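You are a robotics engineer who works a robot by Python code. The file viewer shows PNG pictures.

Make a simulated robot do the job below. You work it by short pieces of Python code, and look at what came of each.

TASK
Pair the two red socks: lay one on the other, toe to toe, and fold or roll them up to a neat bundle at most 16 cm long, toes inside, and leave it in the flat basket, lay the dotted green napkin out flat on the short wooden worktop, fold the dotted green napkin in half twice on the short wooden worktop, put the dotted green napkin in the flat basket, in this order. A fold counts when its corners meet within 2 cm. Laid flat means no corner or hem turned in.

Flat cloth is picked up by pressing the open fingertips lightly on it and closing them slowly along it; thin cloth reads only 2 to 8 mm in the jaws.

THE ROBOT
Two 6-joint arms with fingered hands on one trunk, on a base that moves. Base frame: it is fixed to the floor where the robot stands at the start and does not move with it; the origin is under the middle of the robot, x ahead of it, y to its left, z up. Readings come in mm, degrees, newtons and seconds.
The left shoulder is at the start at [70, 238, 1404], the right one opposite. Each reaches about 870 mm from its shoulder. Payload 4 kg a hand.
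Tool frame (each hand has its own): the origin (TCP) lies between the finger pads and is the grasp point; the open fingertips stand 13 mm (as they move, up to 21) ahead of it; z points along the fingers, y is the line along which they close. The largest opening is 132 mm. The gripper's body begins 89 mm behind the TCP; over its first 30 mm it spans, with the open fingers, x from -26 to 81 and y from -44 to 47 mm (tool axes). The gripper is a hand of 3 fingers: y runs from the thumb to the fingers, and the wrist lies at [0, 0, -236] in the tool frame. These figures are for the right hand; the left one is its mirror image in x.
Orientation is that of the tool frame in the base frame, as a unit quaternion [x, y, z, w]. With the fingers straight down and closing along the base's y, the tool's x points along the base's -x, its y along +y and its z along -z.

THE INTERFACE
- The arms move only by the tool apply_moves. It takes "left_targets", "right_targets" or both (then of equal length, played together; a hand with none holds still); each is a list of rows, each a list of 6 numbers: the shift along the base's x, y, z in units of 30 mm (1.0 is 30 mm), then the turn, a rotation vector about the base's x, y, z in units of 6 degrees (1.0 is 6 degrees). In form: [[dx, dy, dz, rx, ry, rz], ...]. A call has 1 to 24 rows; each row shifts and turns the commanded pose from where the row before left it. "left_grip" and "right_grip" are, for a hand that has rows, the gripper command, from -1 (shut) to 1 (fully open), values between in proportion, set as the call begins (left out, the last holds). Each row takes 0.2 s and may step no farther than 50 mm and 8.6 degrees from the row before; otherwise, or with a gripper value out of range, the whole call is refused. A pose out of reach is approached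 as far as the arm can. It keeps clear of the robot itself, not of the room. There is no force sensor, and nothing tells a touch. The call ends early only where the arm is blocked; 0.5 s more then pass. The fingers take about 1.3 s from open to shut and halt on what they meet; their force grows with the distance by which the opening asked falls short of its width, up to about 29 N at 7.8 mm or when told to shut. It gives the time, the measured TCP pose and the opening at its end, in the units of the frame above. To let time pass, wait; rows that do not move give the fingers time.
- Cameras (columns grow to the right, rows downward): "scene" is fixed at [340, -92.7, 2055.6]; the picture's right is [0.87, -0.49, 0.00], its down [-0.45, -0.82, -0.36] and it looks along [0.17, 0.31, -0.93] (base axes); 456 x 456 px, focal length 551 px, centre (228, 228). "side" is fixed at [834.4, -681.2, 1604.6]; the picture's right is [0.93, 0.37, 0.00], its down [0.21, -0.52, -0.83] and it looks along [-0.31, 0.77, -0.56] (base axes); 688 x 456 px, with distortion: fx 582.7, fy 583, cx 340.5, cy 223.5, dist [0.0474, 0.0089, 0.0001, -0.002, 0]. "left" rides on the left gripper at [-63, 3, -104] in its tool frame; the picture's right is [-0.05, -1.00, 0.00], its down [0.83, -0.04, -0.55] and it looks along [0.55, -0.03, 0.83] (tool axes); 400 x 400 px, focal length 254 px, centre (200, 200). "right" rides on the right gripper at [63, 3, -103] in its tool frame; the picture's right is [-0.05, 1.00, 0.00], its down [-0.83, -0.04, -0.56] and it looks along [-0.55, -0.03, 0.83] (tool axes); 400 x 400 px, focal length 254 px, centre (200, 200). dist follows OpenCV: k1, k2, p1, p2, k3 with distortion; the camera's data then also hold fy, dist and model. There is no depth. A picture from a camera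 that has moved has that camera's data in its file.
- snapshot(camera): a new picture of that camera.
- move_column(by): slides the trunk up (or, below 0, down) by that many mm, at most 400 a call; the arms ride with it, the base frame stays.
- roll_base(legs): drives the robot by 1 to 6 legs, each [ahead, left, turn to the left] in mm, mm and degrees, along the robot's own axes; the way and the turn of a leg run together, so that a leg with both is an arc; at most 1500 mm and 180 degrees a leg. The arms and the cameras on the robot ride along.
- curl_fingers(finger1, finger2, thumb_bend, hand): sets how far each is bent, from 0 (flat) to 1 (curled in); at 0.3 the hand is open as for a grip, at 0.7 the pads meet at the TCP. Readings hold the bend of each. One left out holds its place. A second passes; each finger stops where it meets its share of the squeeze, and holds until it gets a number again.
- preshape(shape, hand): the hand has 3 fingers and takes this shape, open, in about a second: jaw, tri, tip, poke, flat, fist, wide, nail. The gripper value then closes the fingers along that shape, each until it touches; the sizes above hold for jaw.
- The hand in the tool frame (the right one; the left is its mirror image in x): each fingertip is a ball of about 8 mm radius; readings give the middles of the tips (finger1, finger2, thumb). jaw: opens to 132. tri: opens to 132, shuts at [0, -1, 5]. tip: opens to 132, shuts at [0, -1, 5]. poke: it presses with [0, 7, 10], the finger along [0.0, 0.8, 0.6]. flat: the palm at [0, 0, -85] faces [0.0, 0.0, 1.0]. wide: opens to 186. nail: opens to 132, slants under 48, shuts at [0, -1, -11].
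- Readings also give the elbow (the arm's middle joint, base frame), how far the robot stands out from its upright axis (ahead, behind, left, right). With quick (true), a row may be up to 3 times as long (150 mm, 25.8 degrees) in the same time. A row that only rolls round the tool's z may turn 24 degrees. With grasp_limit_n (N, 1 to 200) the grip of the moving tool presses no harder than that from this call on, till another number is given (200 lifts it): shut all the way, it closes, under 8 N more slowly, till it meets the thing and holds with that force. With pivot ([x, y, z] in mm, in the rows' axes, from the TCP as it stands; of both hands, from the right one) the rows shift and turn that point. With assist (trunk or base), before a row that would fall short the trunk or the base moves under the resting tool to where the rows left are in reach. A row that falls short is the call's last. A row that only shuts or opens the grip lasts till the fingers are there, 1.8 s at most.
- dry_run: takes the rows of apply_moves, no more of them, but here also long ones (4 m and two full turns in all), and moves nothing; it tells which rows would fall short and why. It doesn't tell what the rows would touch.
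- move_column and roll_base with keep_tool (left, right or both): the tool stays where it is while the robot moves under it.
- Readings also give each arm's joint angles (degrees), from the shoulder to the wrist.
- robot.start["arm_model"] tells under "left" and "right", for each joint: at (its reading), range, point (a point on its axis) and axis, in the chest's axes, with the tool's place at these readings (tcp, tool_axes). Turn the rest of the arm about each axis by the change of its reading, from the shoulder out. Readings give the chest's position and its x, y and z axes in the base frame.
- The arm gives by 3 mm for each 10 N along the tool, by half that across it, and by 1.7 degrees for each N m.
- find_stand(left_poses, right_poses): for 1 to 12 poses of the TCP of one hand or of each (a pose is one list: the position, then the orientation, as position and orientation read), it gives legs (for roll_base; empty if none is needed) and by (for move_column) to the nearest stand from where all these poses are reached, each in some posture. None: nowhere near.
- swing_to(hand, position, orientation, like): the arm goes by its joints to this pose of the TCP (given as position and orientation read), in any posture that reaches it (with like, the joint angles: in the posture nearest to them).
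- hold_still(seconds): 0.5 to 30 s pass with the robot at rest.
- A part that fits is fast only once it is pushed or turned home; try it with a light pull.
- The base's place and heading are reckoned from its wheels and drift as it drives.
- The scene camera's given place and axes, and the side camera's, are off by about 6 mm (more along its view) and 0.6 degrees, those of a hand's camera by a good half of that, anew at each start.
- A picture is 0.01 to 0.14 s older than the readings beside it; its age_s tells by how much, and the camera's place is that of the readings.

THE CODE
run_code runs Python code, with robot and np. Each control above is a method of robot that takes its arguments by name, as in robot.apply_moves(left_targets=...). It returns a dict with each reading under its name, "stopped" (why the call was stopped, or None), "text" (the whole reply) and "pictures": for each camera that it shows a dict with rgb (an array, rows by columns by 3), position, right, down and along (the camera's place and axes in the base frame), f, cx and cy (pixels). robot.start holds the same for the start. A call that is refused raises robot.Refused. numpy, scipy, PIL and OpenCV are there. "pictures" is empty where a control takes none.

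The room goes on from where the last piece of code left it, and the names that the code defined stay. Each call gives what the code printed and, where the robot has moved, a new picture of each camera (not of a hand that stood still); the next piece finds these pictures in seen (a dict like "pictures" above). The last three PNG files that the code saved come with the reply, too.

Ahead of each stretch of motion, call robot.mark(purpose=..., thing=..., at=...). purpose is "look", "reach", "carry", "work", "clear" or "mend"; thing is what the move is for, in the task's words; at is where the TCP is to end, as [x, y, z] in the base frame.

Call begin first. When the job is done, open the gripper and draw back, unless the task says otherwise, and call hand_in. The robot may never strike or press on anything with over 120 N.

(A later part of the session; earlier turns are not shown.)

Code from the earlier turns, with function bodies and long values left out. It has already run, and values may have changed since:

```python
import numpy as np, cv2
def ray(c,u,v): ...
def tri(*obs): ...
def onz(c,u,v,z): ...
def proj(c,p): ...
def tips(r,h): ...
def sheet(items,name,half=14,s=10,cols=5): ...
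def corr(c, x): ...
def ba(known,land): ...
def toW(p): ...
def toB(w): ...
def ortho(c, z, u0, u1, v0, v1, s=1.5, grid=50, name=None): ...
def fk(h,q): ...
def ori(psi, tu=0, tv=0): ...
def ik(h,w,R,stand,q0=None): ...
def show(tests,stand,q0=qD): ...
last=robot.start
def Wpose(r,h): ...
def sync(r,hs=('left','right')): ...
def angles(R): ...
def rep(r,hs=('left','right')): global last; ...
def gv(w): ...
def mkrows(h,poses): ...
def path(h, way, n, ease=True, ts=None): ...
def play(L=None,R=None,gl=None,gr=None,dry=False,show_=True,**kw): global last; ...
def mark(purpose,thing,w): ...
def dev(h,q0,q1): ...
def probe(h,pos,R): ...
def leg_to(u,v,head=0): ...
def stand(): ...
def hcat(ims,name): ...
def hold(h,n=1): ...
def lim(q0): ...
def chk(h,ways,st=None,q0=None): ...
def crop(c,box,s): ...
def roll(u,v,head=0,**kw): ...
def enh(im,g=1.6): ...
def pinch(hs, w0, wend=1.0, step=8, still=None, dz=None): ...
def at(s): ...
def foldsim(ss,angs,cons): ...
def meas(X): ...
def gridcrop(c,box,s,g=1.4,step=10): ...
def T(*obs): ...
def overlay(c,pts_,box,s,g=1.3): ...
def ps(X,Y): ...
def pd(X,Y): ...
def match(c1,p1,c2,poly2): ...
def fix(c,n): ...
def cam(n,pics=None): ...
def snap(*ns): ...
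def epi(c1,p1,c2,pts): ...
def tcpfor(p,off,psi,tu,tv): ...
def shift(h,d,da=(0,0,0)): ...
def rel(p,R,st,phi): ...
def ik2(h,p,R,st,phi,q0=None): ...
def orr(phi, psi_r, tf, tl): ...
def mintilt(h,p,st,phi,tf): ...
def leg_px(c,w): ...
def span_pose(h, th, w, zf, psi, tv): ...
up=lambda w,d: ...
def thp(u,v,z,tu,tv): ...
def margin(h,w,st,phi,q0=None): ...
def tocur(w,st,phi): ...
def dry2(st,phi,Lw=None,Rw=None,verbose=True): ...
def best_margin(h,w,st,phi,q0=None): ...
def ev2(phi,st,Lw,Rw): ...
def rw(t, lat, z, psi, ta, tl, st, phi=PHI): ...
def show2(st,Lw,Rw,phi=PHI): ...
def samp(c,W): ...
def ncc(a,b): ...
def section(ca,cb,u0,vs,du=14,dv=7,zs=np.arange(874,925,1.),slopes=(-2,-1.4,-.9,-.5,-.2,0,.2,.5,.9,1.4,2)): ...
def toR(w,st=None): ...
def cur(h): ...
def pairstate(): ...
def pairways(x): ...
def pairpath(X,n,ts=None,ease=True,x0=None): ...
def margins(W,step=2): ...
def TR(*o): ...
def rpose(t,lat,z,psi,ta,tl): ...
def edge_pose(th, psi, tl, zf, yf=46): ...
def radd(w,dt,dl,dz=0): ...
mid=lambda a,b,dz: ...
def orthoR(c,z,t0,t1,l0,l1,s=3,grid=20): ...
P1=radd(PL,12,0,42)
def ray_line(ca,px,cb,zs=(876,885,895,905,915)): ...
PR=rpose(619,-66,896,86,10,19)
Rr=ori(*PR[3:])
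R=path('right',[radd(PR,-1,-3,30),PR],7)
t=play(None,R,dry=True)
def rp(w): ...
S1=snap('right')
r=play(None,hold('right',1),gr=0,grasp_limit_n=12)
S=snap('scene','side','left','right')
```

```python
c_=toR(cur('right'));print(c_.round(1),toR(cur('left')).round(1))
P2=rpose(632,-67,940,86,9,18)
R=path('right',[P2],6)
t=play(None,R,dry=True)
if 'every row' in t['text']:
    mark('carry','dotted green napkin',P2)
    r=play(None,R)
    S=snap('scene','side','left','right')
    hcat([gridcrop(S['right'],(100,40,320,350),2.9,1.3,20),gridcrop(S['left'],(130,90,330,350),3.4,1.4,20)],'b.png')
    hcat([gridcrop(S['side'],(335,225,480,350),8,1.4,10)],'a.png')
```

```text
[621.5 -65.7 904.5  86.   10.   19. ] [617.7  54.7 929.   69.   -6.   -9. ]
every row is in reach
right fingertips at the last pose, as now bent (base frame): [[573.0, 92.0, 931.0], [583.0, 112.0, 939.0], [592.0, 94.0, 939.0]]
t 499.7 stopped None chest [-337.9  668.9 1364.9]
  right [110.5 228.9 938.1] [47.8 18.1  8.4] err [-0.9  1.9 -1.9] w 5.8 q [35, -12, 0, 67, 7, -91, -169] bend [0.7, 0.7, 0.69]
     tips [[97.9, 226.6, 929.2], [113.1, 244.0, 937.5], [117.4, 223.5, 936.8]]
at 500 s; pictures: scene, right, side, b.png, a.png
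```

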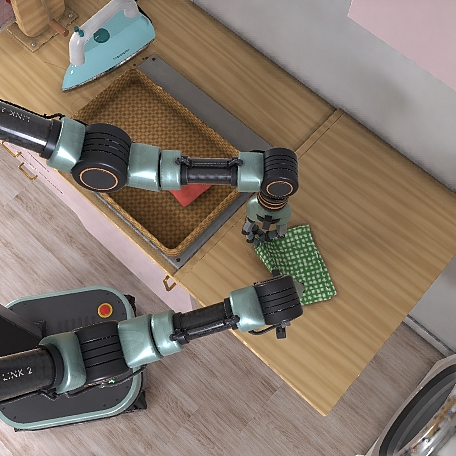

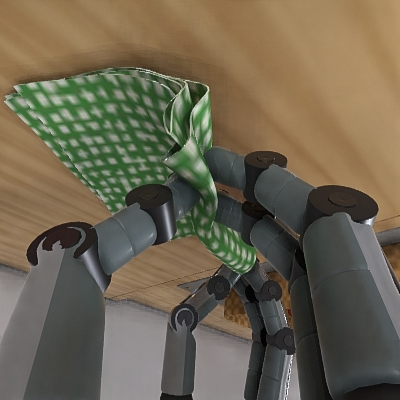

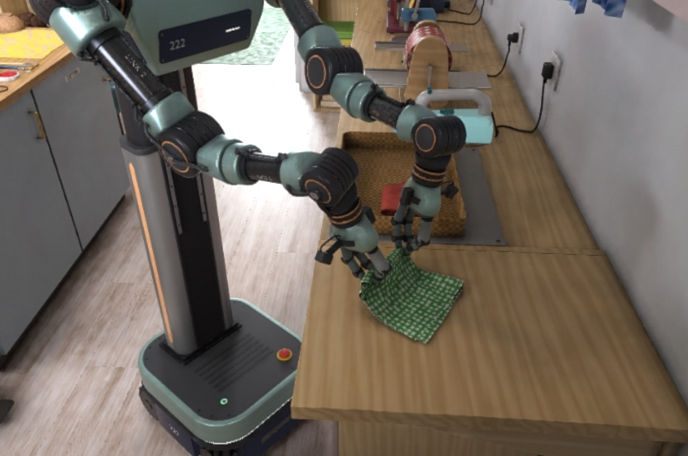

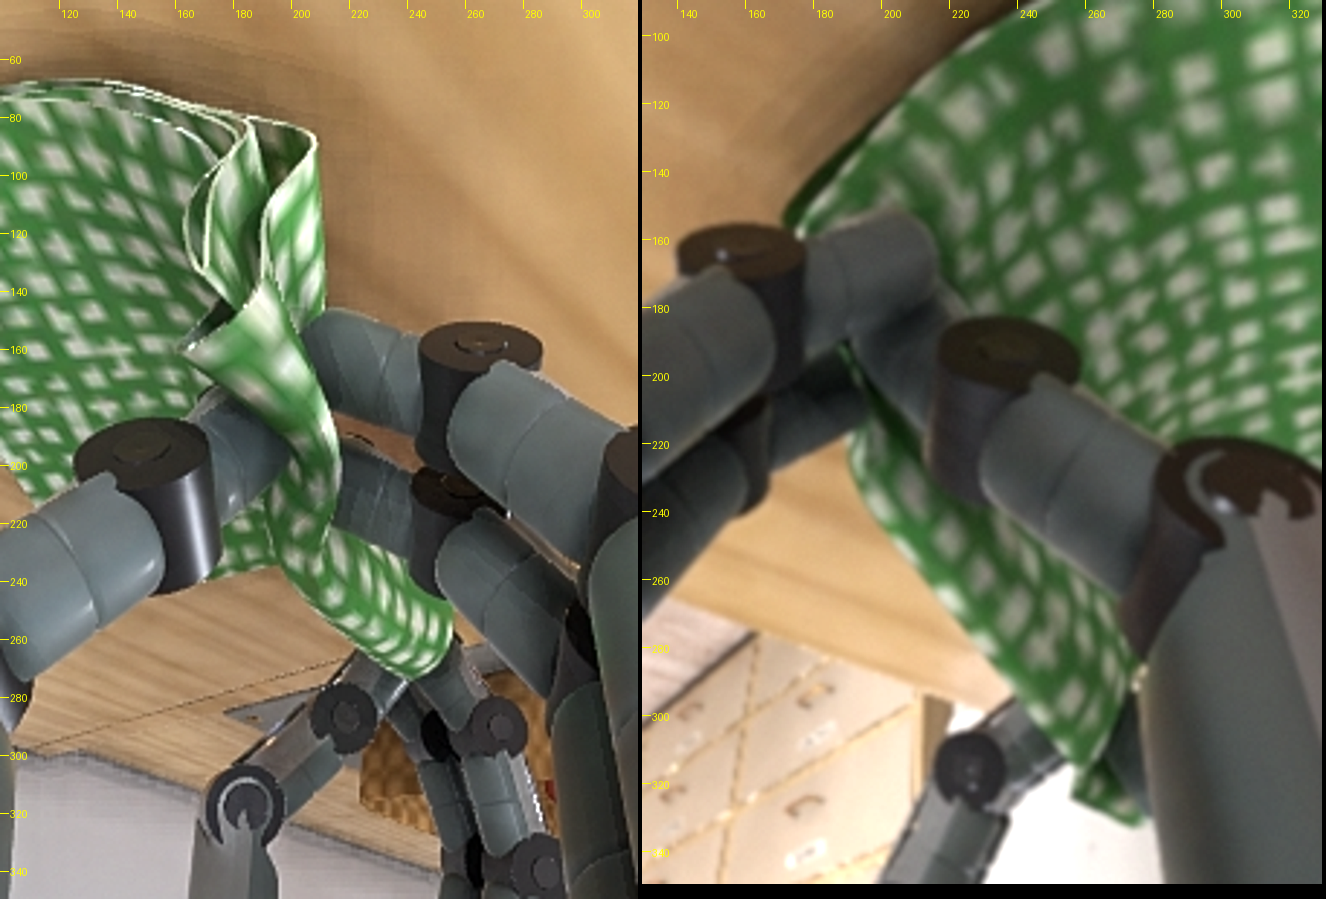

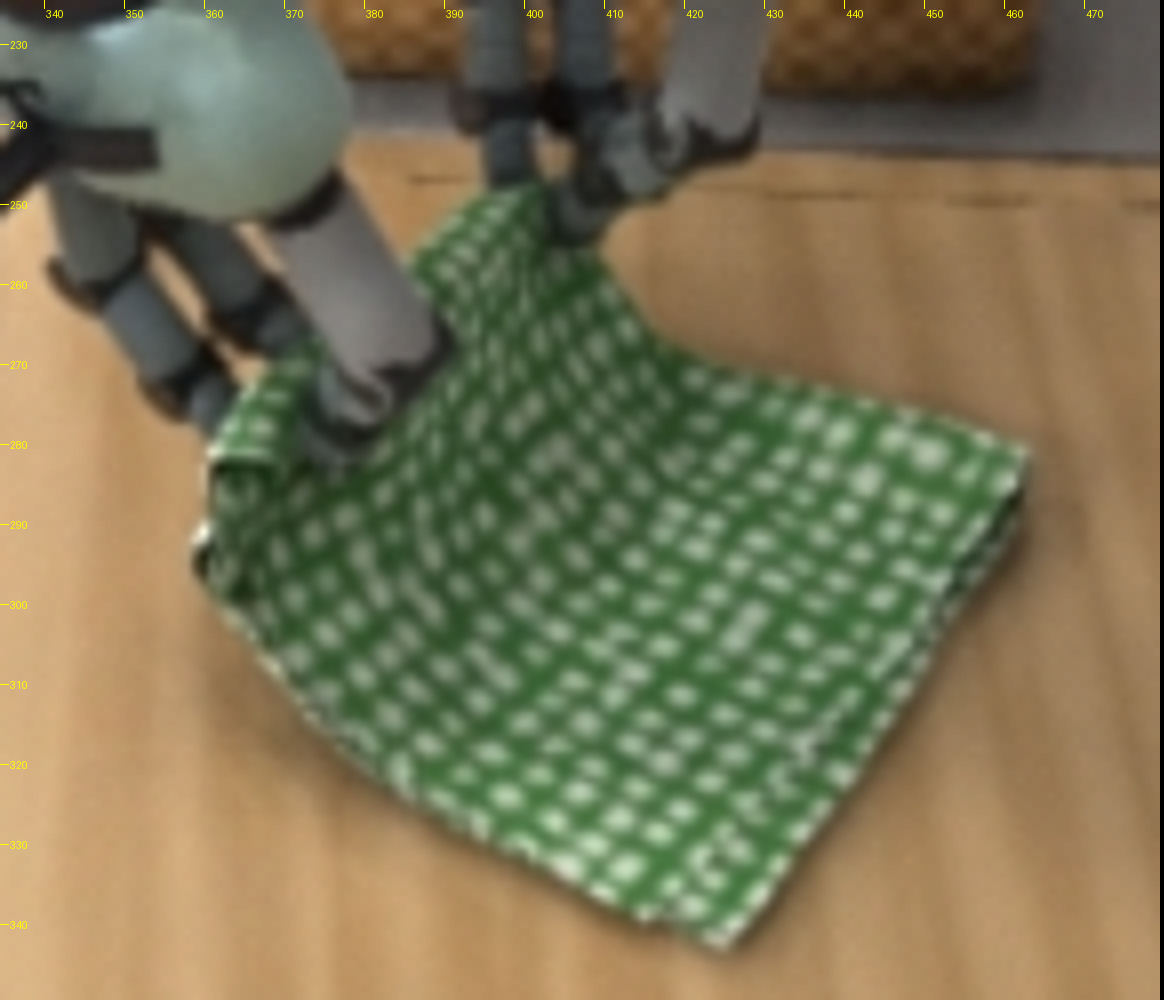

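```python
hcat([gridcrop(S['right'],(0,60,110,170),8,1.4,10)],'a.png')
hcat([gridcrop(S['left'],(160,0,400,230),4,1.5,20)],'b.png')
for px in[(14,86),(5,97),(3,99),(40,80),(80,73),(110,69),(110,75)]: print(px,toR((*toW(onz(S['right'],*px,878)),0,0,0))[:2].round(1))
```

```text
(14, 86) [749.6 -90.6]
(5, 97) [761.8 -84.1]
(3, 99) [764.4 -82.8]
(40, 80) [729.6 -92.7]
(80, 73) [702.  -94.5]
(110, 69) [683.  -95.2]
(110, 75) [684.4 -91.9]
at 500 s; pictures: a.png, b.png
```

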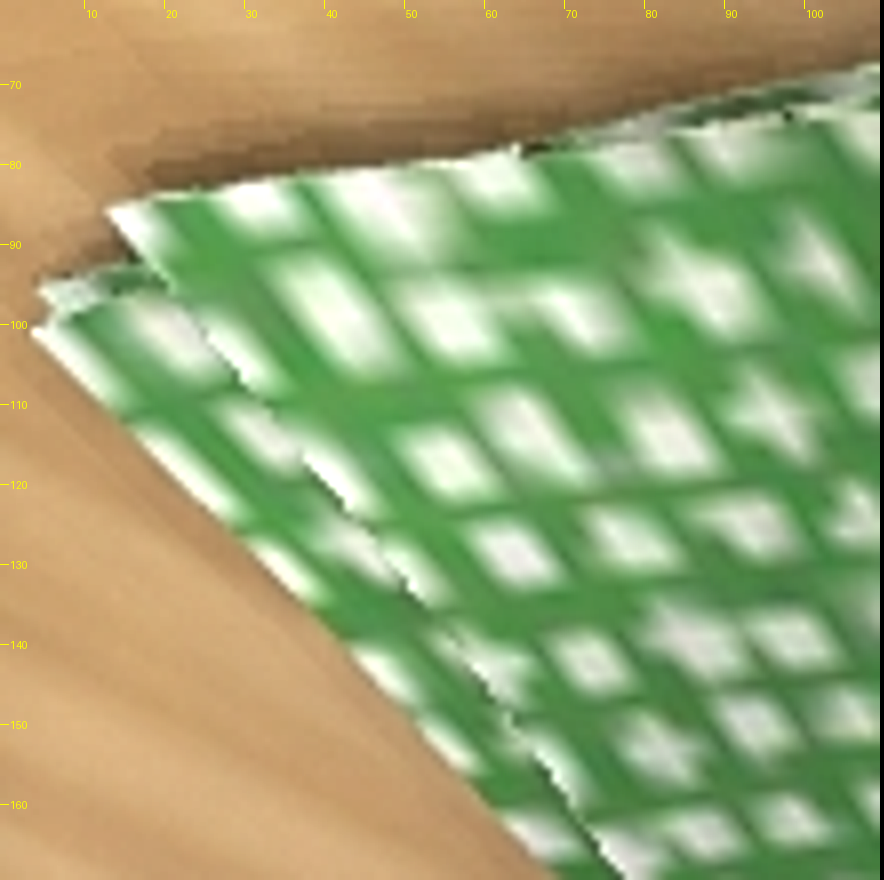

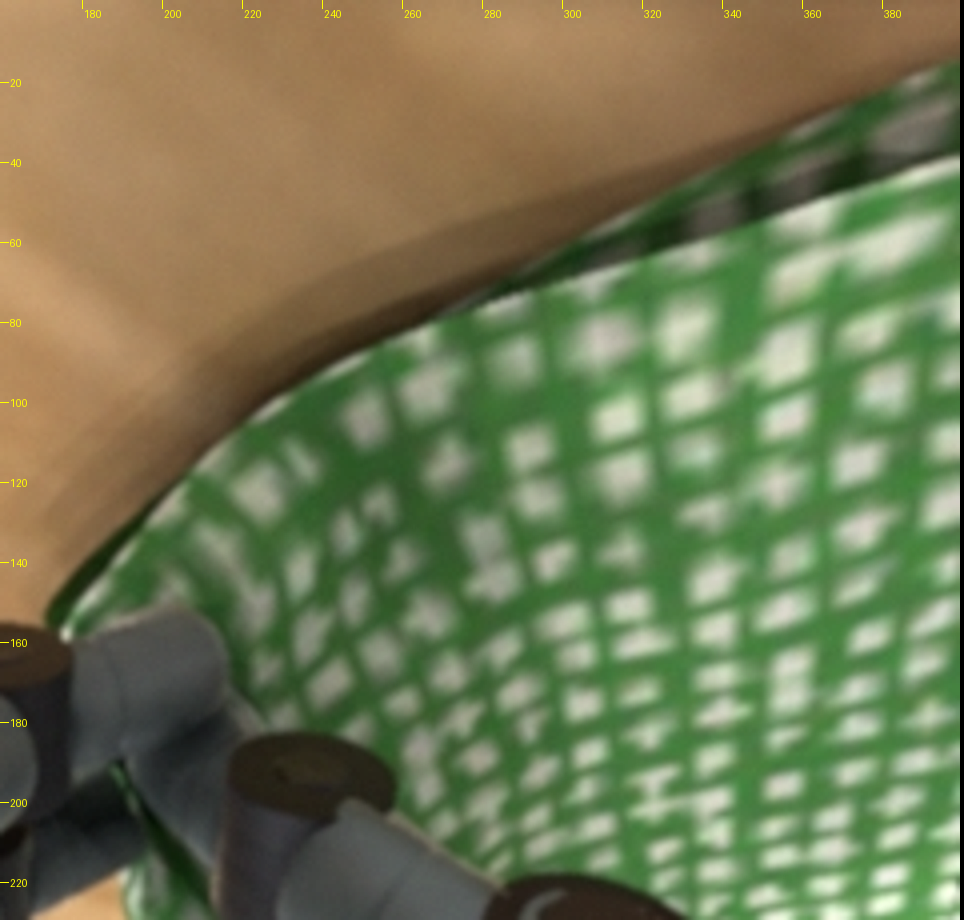

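```python
c_=toR(cur('left'));print(c_.round(1))
P3=rpose(626,62,929,68,2,-13)
L=path('left',[P3],3)
t=play(L,None,dry=True)
if 'every row' in t['text']:
    mark('mend','dotted green napkin',up(P3,-20))
    r=play(hold('left',1),None,gl=16,grasp_limit_n=200,show_=False)
    r=play(L,None,gl=36)
    print([toR((*p,0,0,0))[:3].round(1).tolist() for p in toW(tips(last,'left'))],r['right_grip_width'])
    S=snap('scene','side','left','right')
    hcat([gridcrop(S['right'],(150,180,320,350),4,1.3,20),gridcrop(S['left'],(110,90,330,350),3,1.4,20)],'b.png')
    hcat([gridcrop(S['side'],(335,225,480,350),8,1.4,10)],'a.png')
```

```text
[617.7  54.7 929.   69.   -6.   -9. ]
every row is in reach
left fingertips at the last pose, as now bent (base frame): [[629.0, 227.0, 924.0], [608.0, 213.0, 925.0], [625.0, 214.0, 926.0]]
t 501.7 stopped None chest [-338.   669.  1364.9]
  left [183.9 332.3 931.2] [ 29.9  -6.4 -11.8] err [-2.5  0.2  2.2] w 34.6 q [41, -14, 0, 56, 2, -93, 167] bend [0.59, 0.59, 0.59]
     tips [[181.2, 359.0, 919.6], [159.4, 346.9, 925.1], [196.6, 308.0, 929.9]]
[[605.3, 80.0, 919.6], [595.6, 57.0, 925.1], [648.9, 49.3, 929.9]] 5.7
at 502 s; pictures: scene, left, side, b.png, a.png
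```

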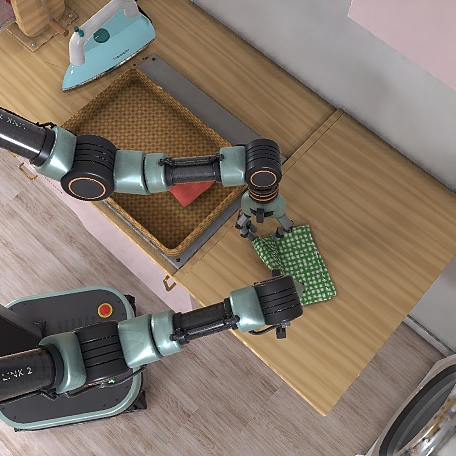

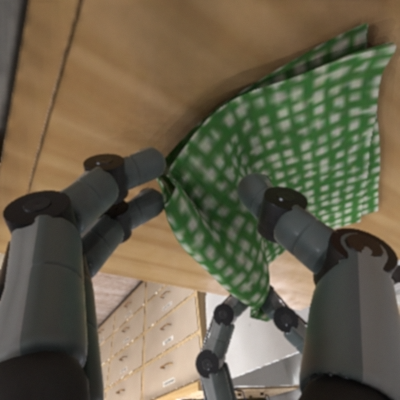

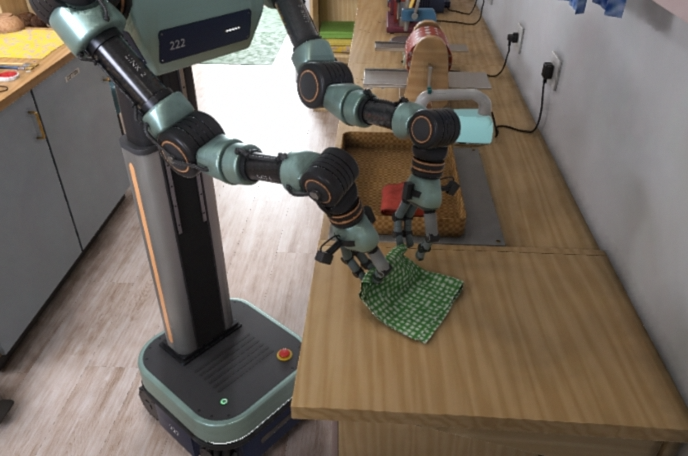

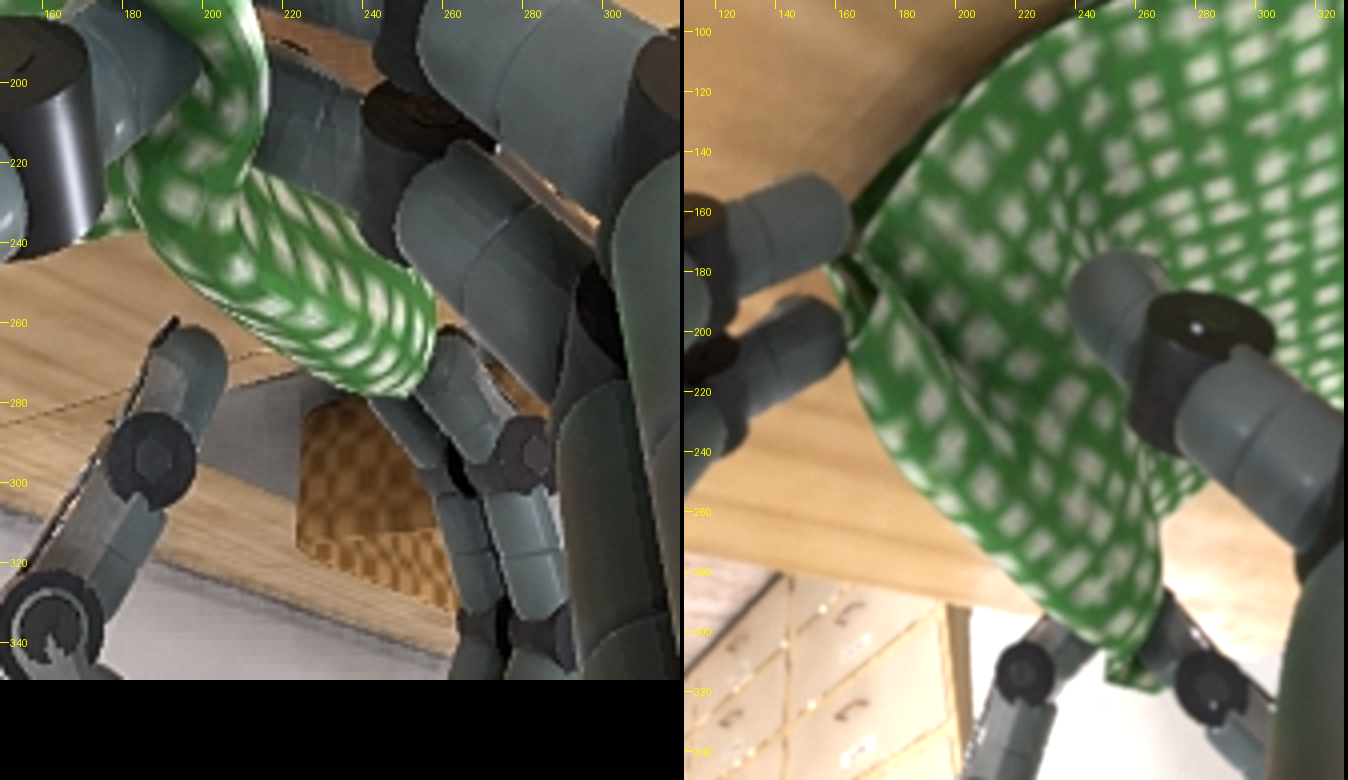

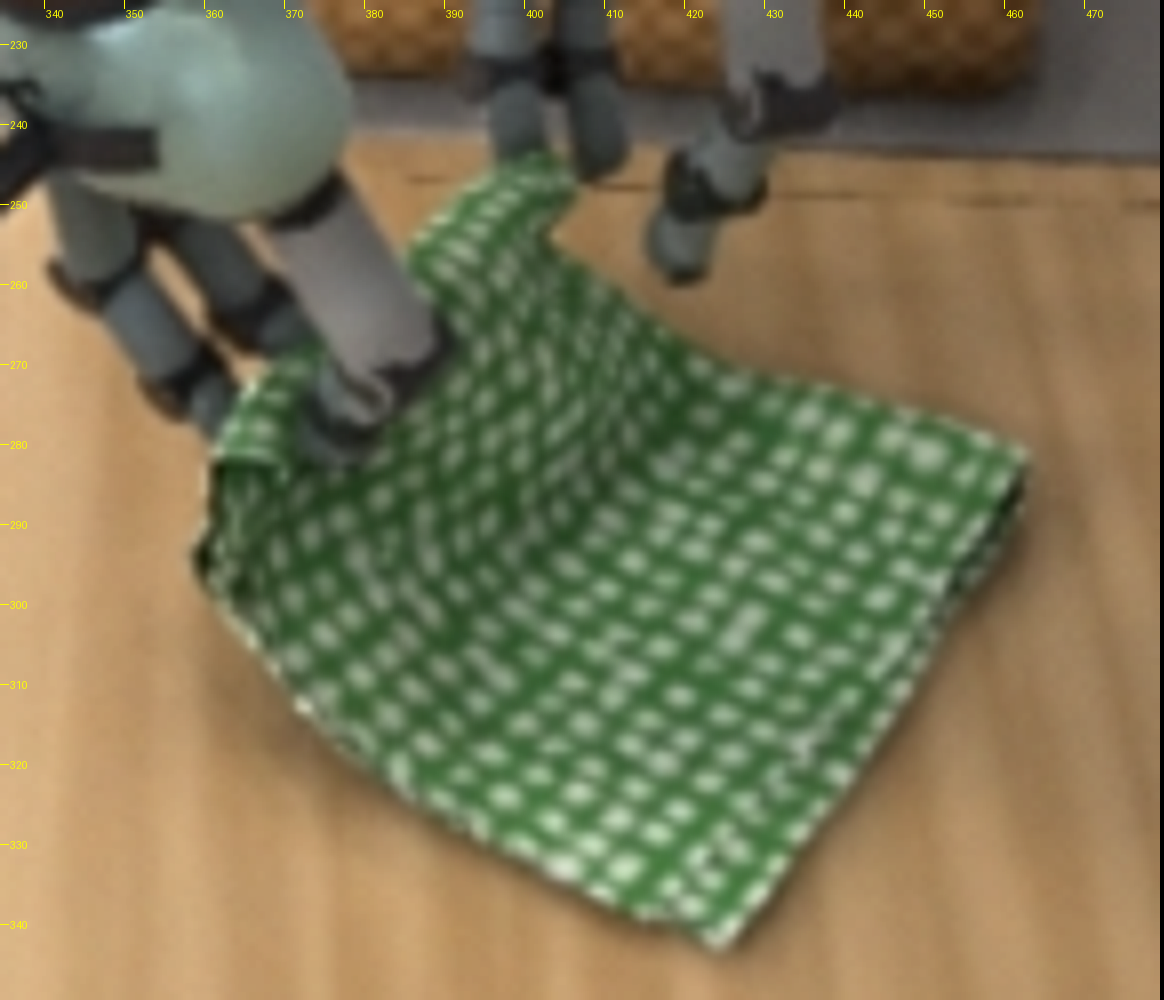

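```python
print('top corner',TR((S['left'],177,181),(S['side'],406,247))[::2],'kink',TR((S['left'],167,174),(S['side'],403,254))[::2])
print('far tube T',TR((S['left'],397,45),(S['side'],463,280.5))[::2],'B',[toR((*toW(onz(S['left'],367,24,z)),0,0,0))[:3].round(1).tolist() for z in(877,881)])
P4=rpose(626,60,909,68,2,-13)
L=path('left',[P4],4)
t=play(L,None,dry=True)
if 'every row' in t['text']:
    mark('reach','dotted green napkin',P4)
    r=play(L,None)
    print([toR((*p,0,0,0))[:3].round(1).tolist() for p in toW(tips(last,'left'))],r['right_grip_width'])
    S=snap('scene','side','left','right')
    hcat([gridcrop(S['side'],(375,225,445,290),10,1.4,10),gridcrop(S['left'],(110,110,330,350),3,1.4,20)],'b.png')
```

```text
top corner (array([611. ,  64.4, 924.6]), [3.2, 3.2]) kink (array([605.7,  60. , 909. ]), [0.9, 0.9])
far tube T (array([731.4,  80.9, 898.8]), [0.2, 0.2]) B [[729.4, 86.0, 877.0], [727.0, 87.7, 881.0]]
every row is in reach
left fingertips at the last pose, as now bent (base frame): [[611.0, 240.0, 899.0], [594.0, 224.0, 904.0], [641.0, 198.0, 910.0]]
t 502.8 stopped None chest [-337.9  669.  1364.9]
  left [182.9 331.9 909.5] [ 29.8  -6.4 -11.5] err [-2.3  1.4  0.5] w 34.6 q [41, -14, 0, 52, 2, -90, 167] bend [0.59, 0.59, 0.59]
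     tips [[180.4, 358.7, 898.0], [158.5, 346.7, 903.5], [195.5, 307.6, 908.1]]
[[604.7, 79.2, 898.0], [595.1, 56.3, 903.5], [648.3, 48.4, 908.1]] 5.7
at 503 s; pictures: scene, left, side, b.png
```

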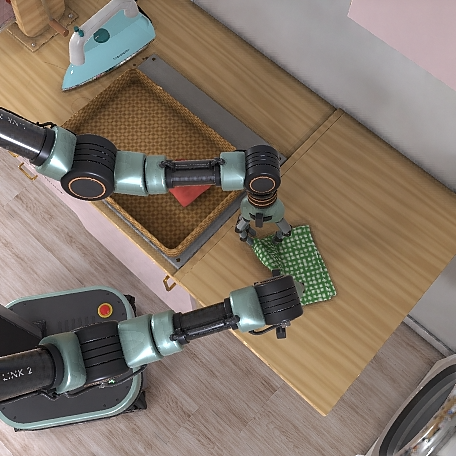

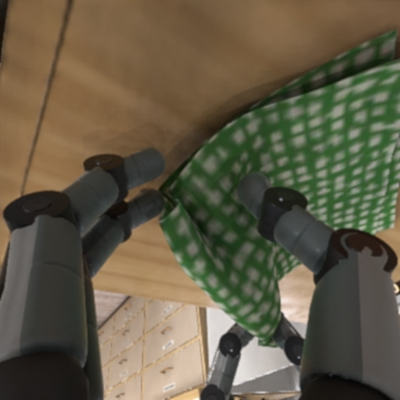

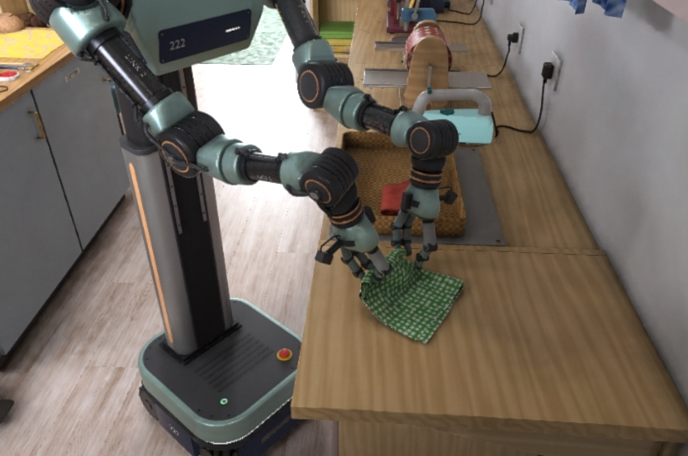

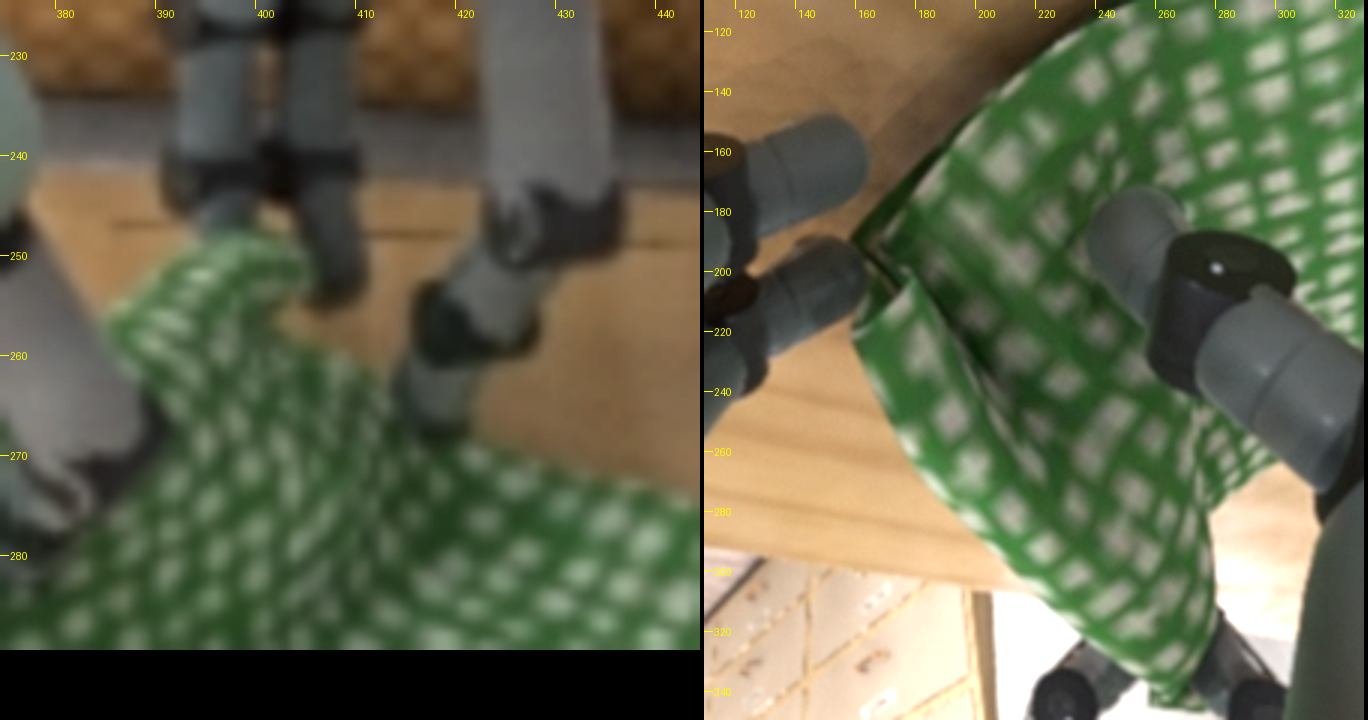

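```python
P5=rpose(623,42,904,70,1,-18)
L=path('left',[P5],4);margins([(P5,cur('right'))],1)
t=play(L,None,dry=True)
if 'every row' in t['text']:
    mark('reach','dotted green napkin',P5)
    r=play(L,None)
    print([toR((*p,0,0,0))[:3].round(1).tolist() for p in toW(tips(last,'left'))],r['right_grip_width'])
    S=snap('scene','side','left','right')
    hcat([gridcrop(S['side'],(375,225,445,290),10,1.4,10),gridcrop(S['left'],(110,110,330,350),3,1.4,20)],'b.png')
```

```text
904 [44, -12, 0, 44, 9, -85, 168] 0.0 4.4 [37, -12, 0, 62, 8, -89, -169] 0.0 3.2
every row is in reach
left fingertips at the last pose, as now bent (base frame): [[600.0, 223.0, 893.0], [584.0, 207.0, 900.0], [632.0, 182.0, 905.0]]
t 504.0 stopped None chest [-337.8  669.  1364.9]
  left [170.9 319.2 905.4] [ 31.6 -10.1 -14.8] err [-0.8  1.   1.4] w 34.6 q [41, -13, 0, 50, 8, -88, 168] bend [0.59, 0.59, 0.59]
     tips [[166.7, 345.2, 892.8], [145.7, 332.9, 900.4], [184.1, 295.1, 904.4]]
[[602.4, 60.2, 892.8], [593.5, 37.5, 900.4], [647.0, 31.6, 904.4]] 5.7
at 504 s; pictures: scene, left, side, b.png
```

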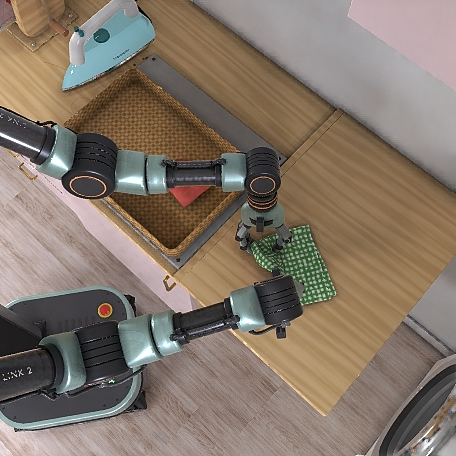

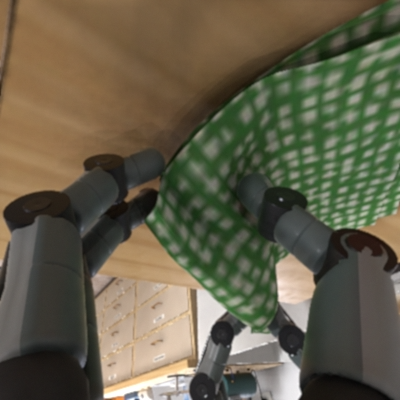

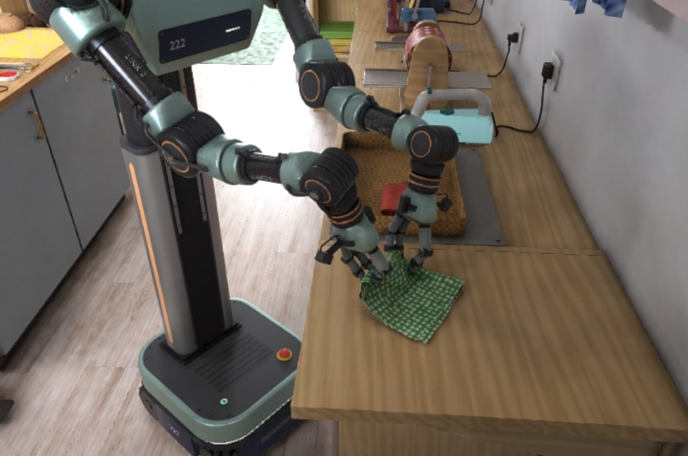

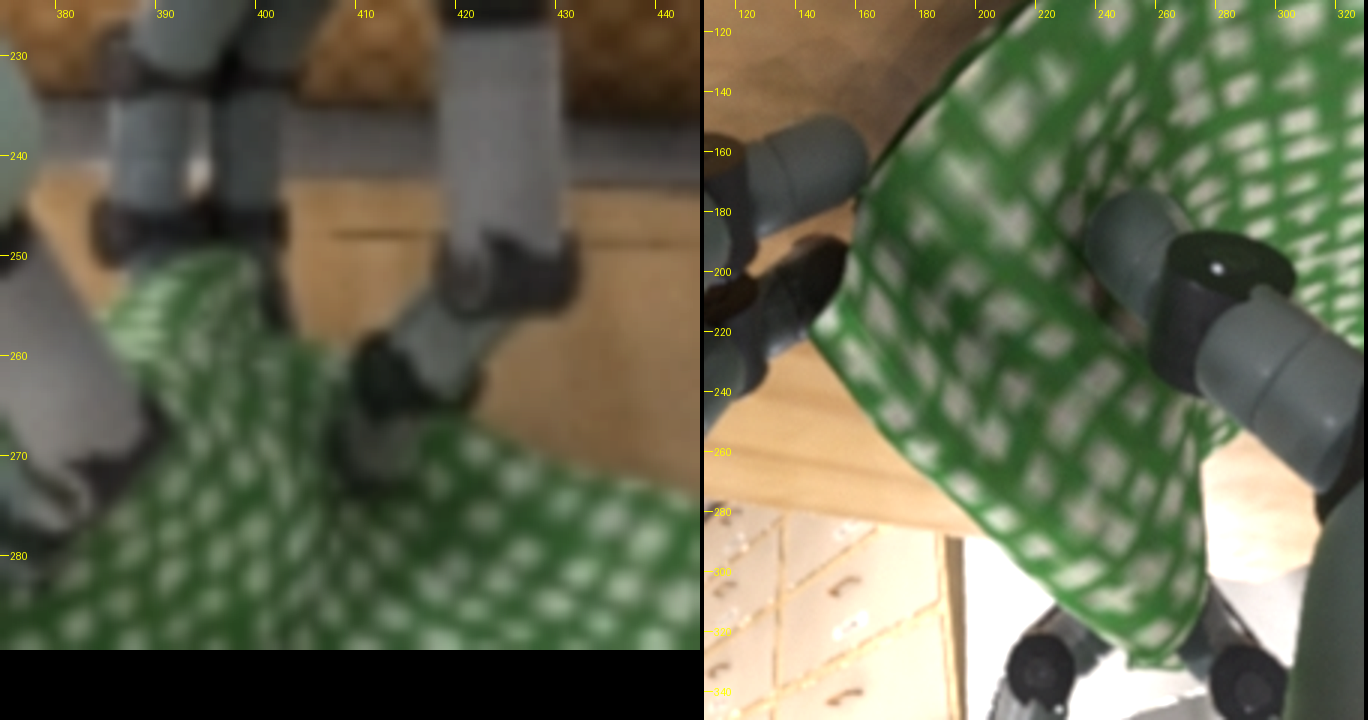

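```python
print('top corner',TR((S['left'],146,217),(S['side'],399,249.5))[::2])
mark('work','dotted green napkin',P5)
r=pinch(['left'],35,8,step=9,still={'left':0.0})
S1=snap('left')
r=play(hold('left',1),None,gl=0,grasp_limit_n=12)
print([toR((*p,0,0,0))[:3].round(1).tolist() for p in toW(tips(last,'left'))],r['right_grip_width'])
S=snap('scene','side','left','right')
hcat([gridcrop(S1['left'],(130,110,310,350),3,1.4,20),gridcrop(S['left'],(130,110,310,350),3,1.4,20)],'b.png')
hcat([gridcrop(S['side'],(335,225,480,350),8,1.4,10)],'a.png')
```

```text
top corner (array([598. ,  54.5, 920.3]), [0.4, 0.4])
26.0 [(16.6, 905.8)]
17.0 [(15.4, 905.7)]
8.0 [(9.2, 905.7)]
t 506.9 stopped None chest [-338.   668.9 1364.9]
  left [170.9 319.1 905.7] [ 31.6 -10.1 -14.8] err [-0.8  0.9  1.7] w 9.2 q [41, -13, 0, 50, 8, -88, 168] bend [0.71, 0.71, 0.68]
     tips [[176.5, 329.7, 898.2], [155.6, 319.0, 905.5], [174.5, 312.9, 905.5]]
t 507.7 stopped None chest [-338.   668.9 1364.9]
  left [170.9 319.1 905.7] [ 31.6 -10.1 -14.8] err [-0.8  0.9  1.7] w 4.2 q [41, -13, 0, 50, 8, -88, 168] bend [0.71, 0.71, 0.69]
     tips [[176.7, 329.4, 898.0], [156.9, 318.3, 904.3], [174.4, 312.8, 904.2]]
[[620.0, 53.9, 898.0], [611.3, 33.0, 904.3], [628.4, 39.5, 904.2]] 5.7
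at 508 s; pictures: scene, left, side, b.png, a.png
```

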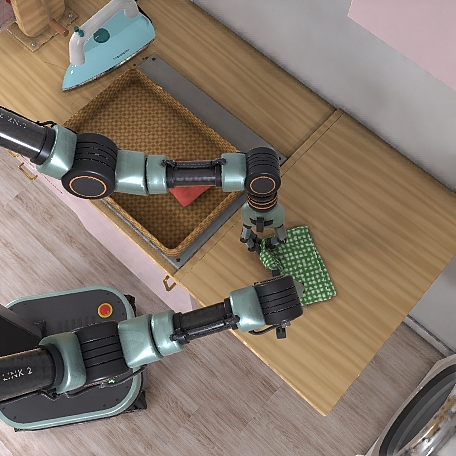

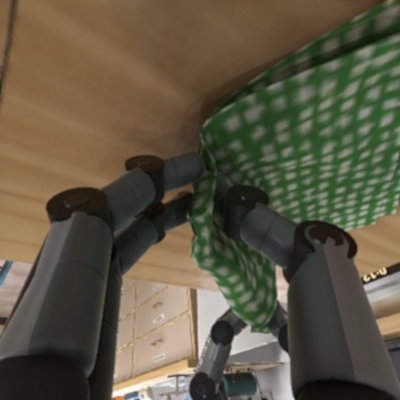

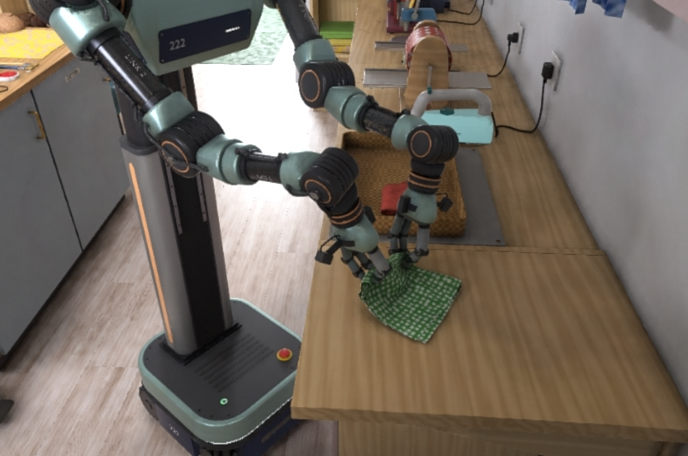

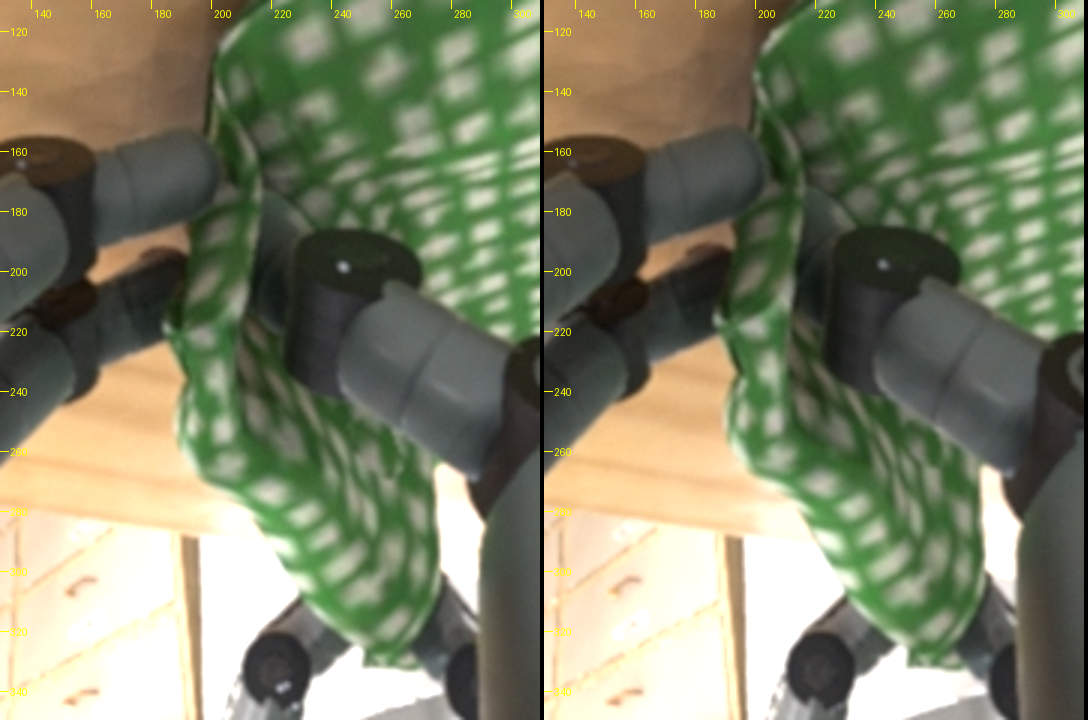

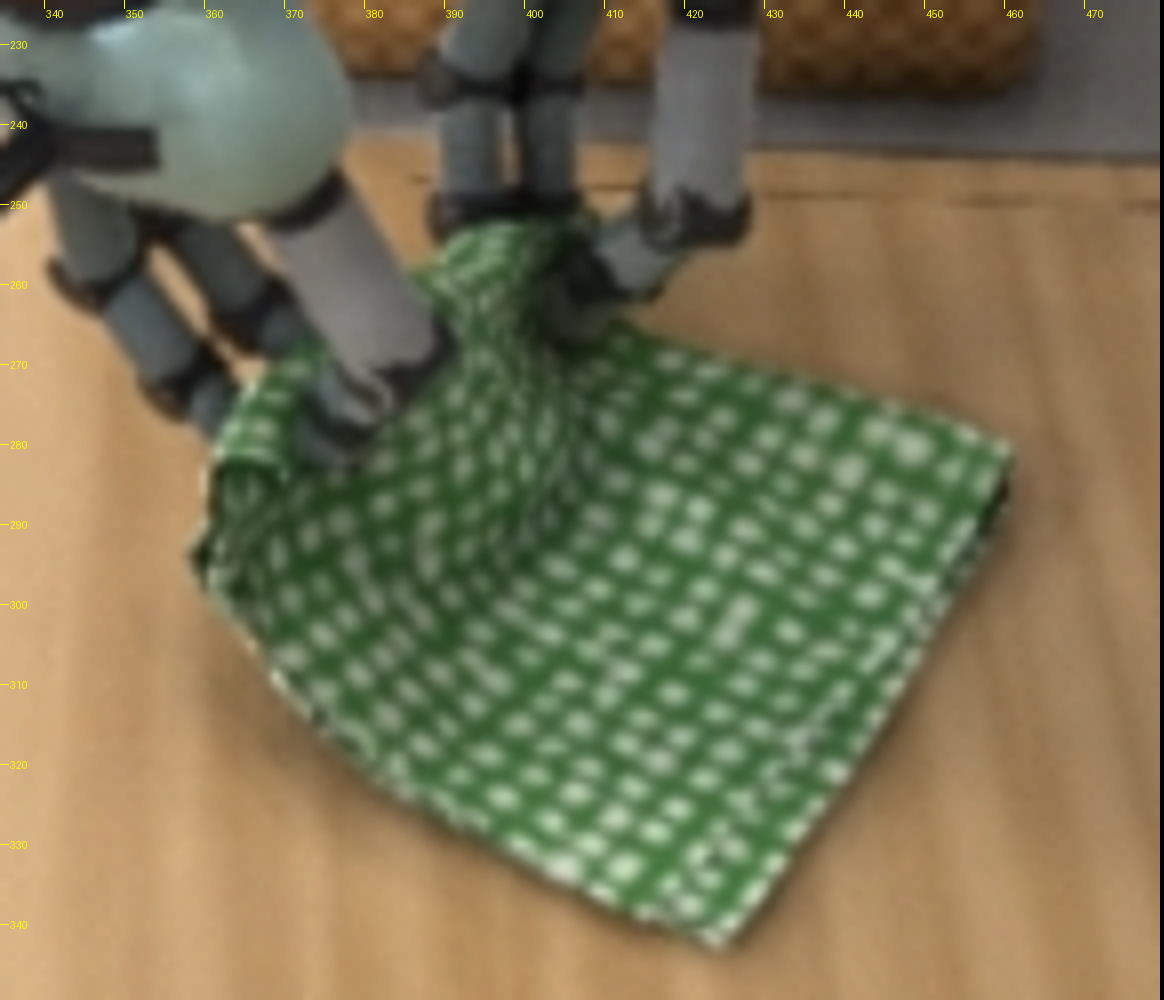

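```python
print(pairstate().round(1))
X=[(640,-8,945,952,91,127,68,6,-16,85,10,17),
   (695,-3,1015,1015,90,131,67,17,-14,84,18,14),
   (765,0,1112,1112,90,131,66,29,-14,83,29,14)]
L,R,W=pairpath(X,20,ts=[0,.25,.58,1]);margins(W,3)
t=play(L,R,dry=True)
if 'every row' in t['text']:
    mark('carry','dotted green napkin',W[-1][0])
    r=play(L,R)
    S=snap('scene','side','left','right')
    hcat([gridcrop(S['right'],(130,0,310,330),2.6,1.2,20),gridcrop(S['left'],(100,50,300,340),3,1.3,20)],'b.png')
    hcat([gridcrop(S['side'],(420,160,530,330),5.4,1.6,10),gridcrop(S['scene'],(310,175,400,300),7,1.2,10)],'a.png')
```

```text
[627.5 -12.5 904.  940.   94.7 109.3  70.    1.1 -18.   86.    9.   18. ]
914 [43, -12, 0, 47, 8, -87, 168] 0.0 4.1 [37, -11, 0, 63, 8, -90, -169] 0.0 3.3
937 [43, -13, 0, 53, 6, -89, 167] 0.0 3.7 [38, -11, 0, 63, 7, -90, -168] 0.0 3.6
970 [44, -13, 0, 57, 4, -90, 166] 0.0 3.4 [41, -12, 0, 61, 5, -89, -167] 0.0 3.8
1011 [47, -13, 0, 57, 2, -87, 166] 0.0 3.9 [46, -13, 0, 60, 2, -87, -166] 0.0 4.2
1051 [51, -13, 0, 57, 2, -85, 165] 0.0 4.5 [51, -13, 0, 57, 2, -84, -165] 0.0 4.7
1087 [55, -13, 0, 54, 2, -82, 165] 0.0 5.2 [55, -13, 0, 54, 2, -82, -164] 0.0 5.2
1112 [58, -13, 0, 52, 2, -80, 165] 0.0 5.5 [59, -13, 0, 52, 2, -80, -164] 0.0 5.4
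every row is in reach
left fingertips at the last pose, as now bent (base frame): [[759.0, 184.0, 1106.0], [742.0, 167.0, 1106.0], [758.0, 168.0, 1115.0]]
right fingertips at the last pose, as now bent (base frame): [[700.0, 46.0, 1101.0], [710.0, 66.0, 1108.0], [717.0, 48.0, 1114.0]]
t 512.5 stopped None chest [-336.6  668.8 1364.8]
  left [ 297.1  248.9 1112.2] [ 28.   14.2 -29. ] err [-0.7  0.1  0.2] w 2.9 q [56, -13, 0, 57, 1, -82, 165] bend [0.71, 0.71, 0.69]
     tips [[306.0, 257.6, 1105.4], [284.8, 246.4, 1105.7], [301.6, 241.5, 1114.1]]
  right [ 218.8  149.1 1113.7] [44.9 31.2 -7. ] err [2.  3.2 1.7] w 5.6 q [57, -13, 0, 56, 2, -82, -164] bend [0.7, 0.7, 0.69]
     tips [[208.2, 145.7, 1102.8], [222.8, 162.6, 1110.4], [225.1, 143.0, 1115.3]]
at 513 s; pictures: scene, right, left, side, b.png, a.png
```

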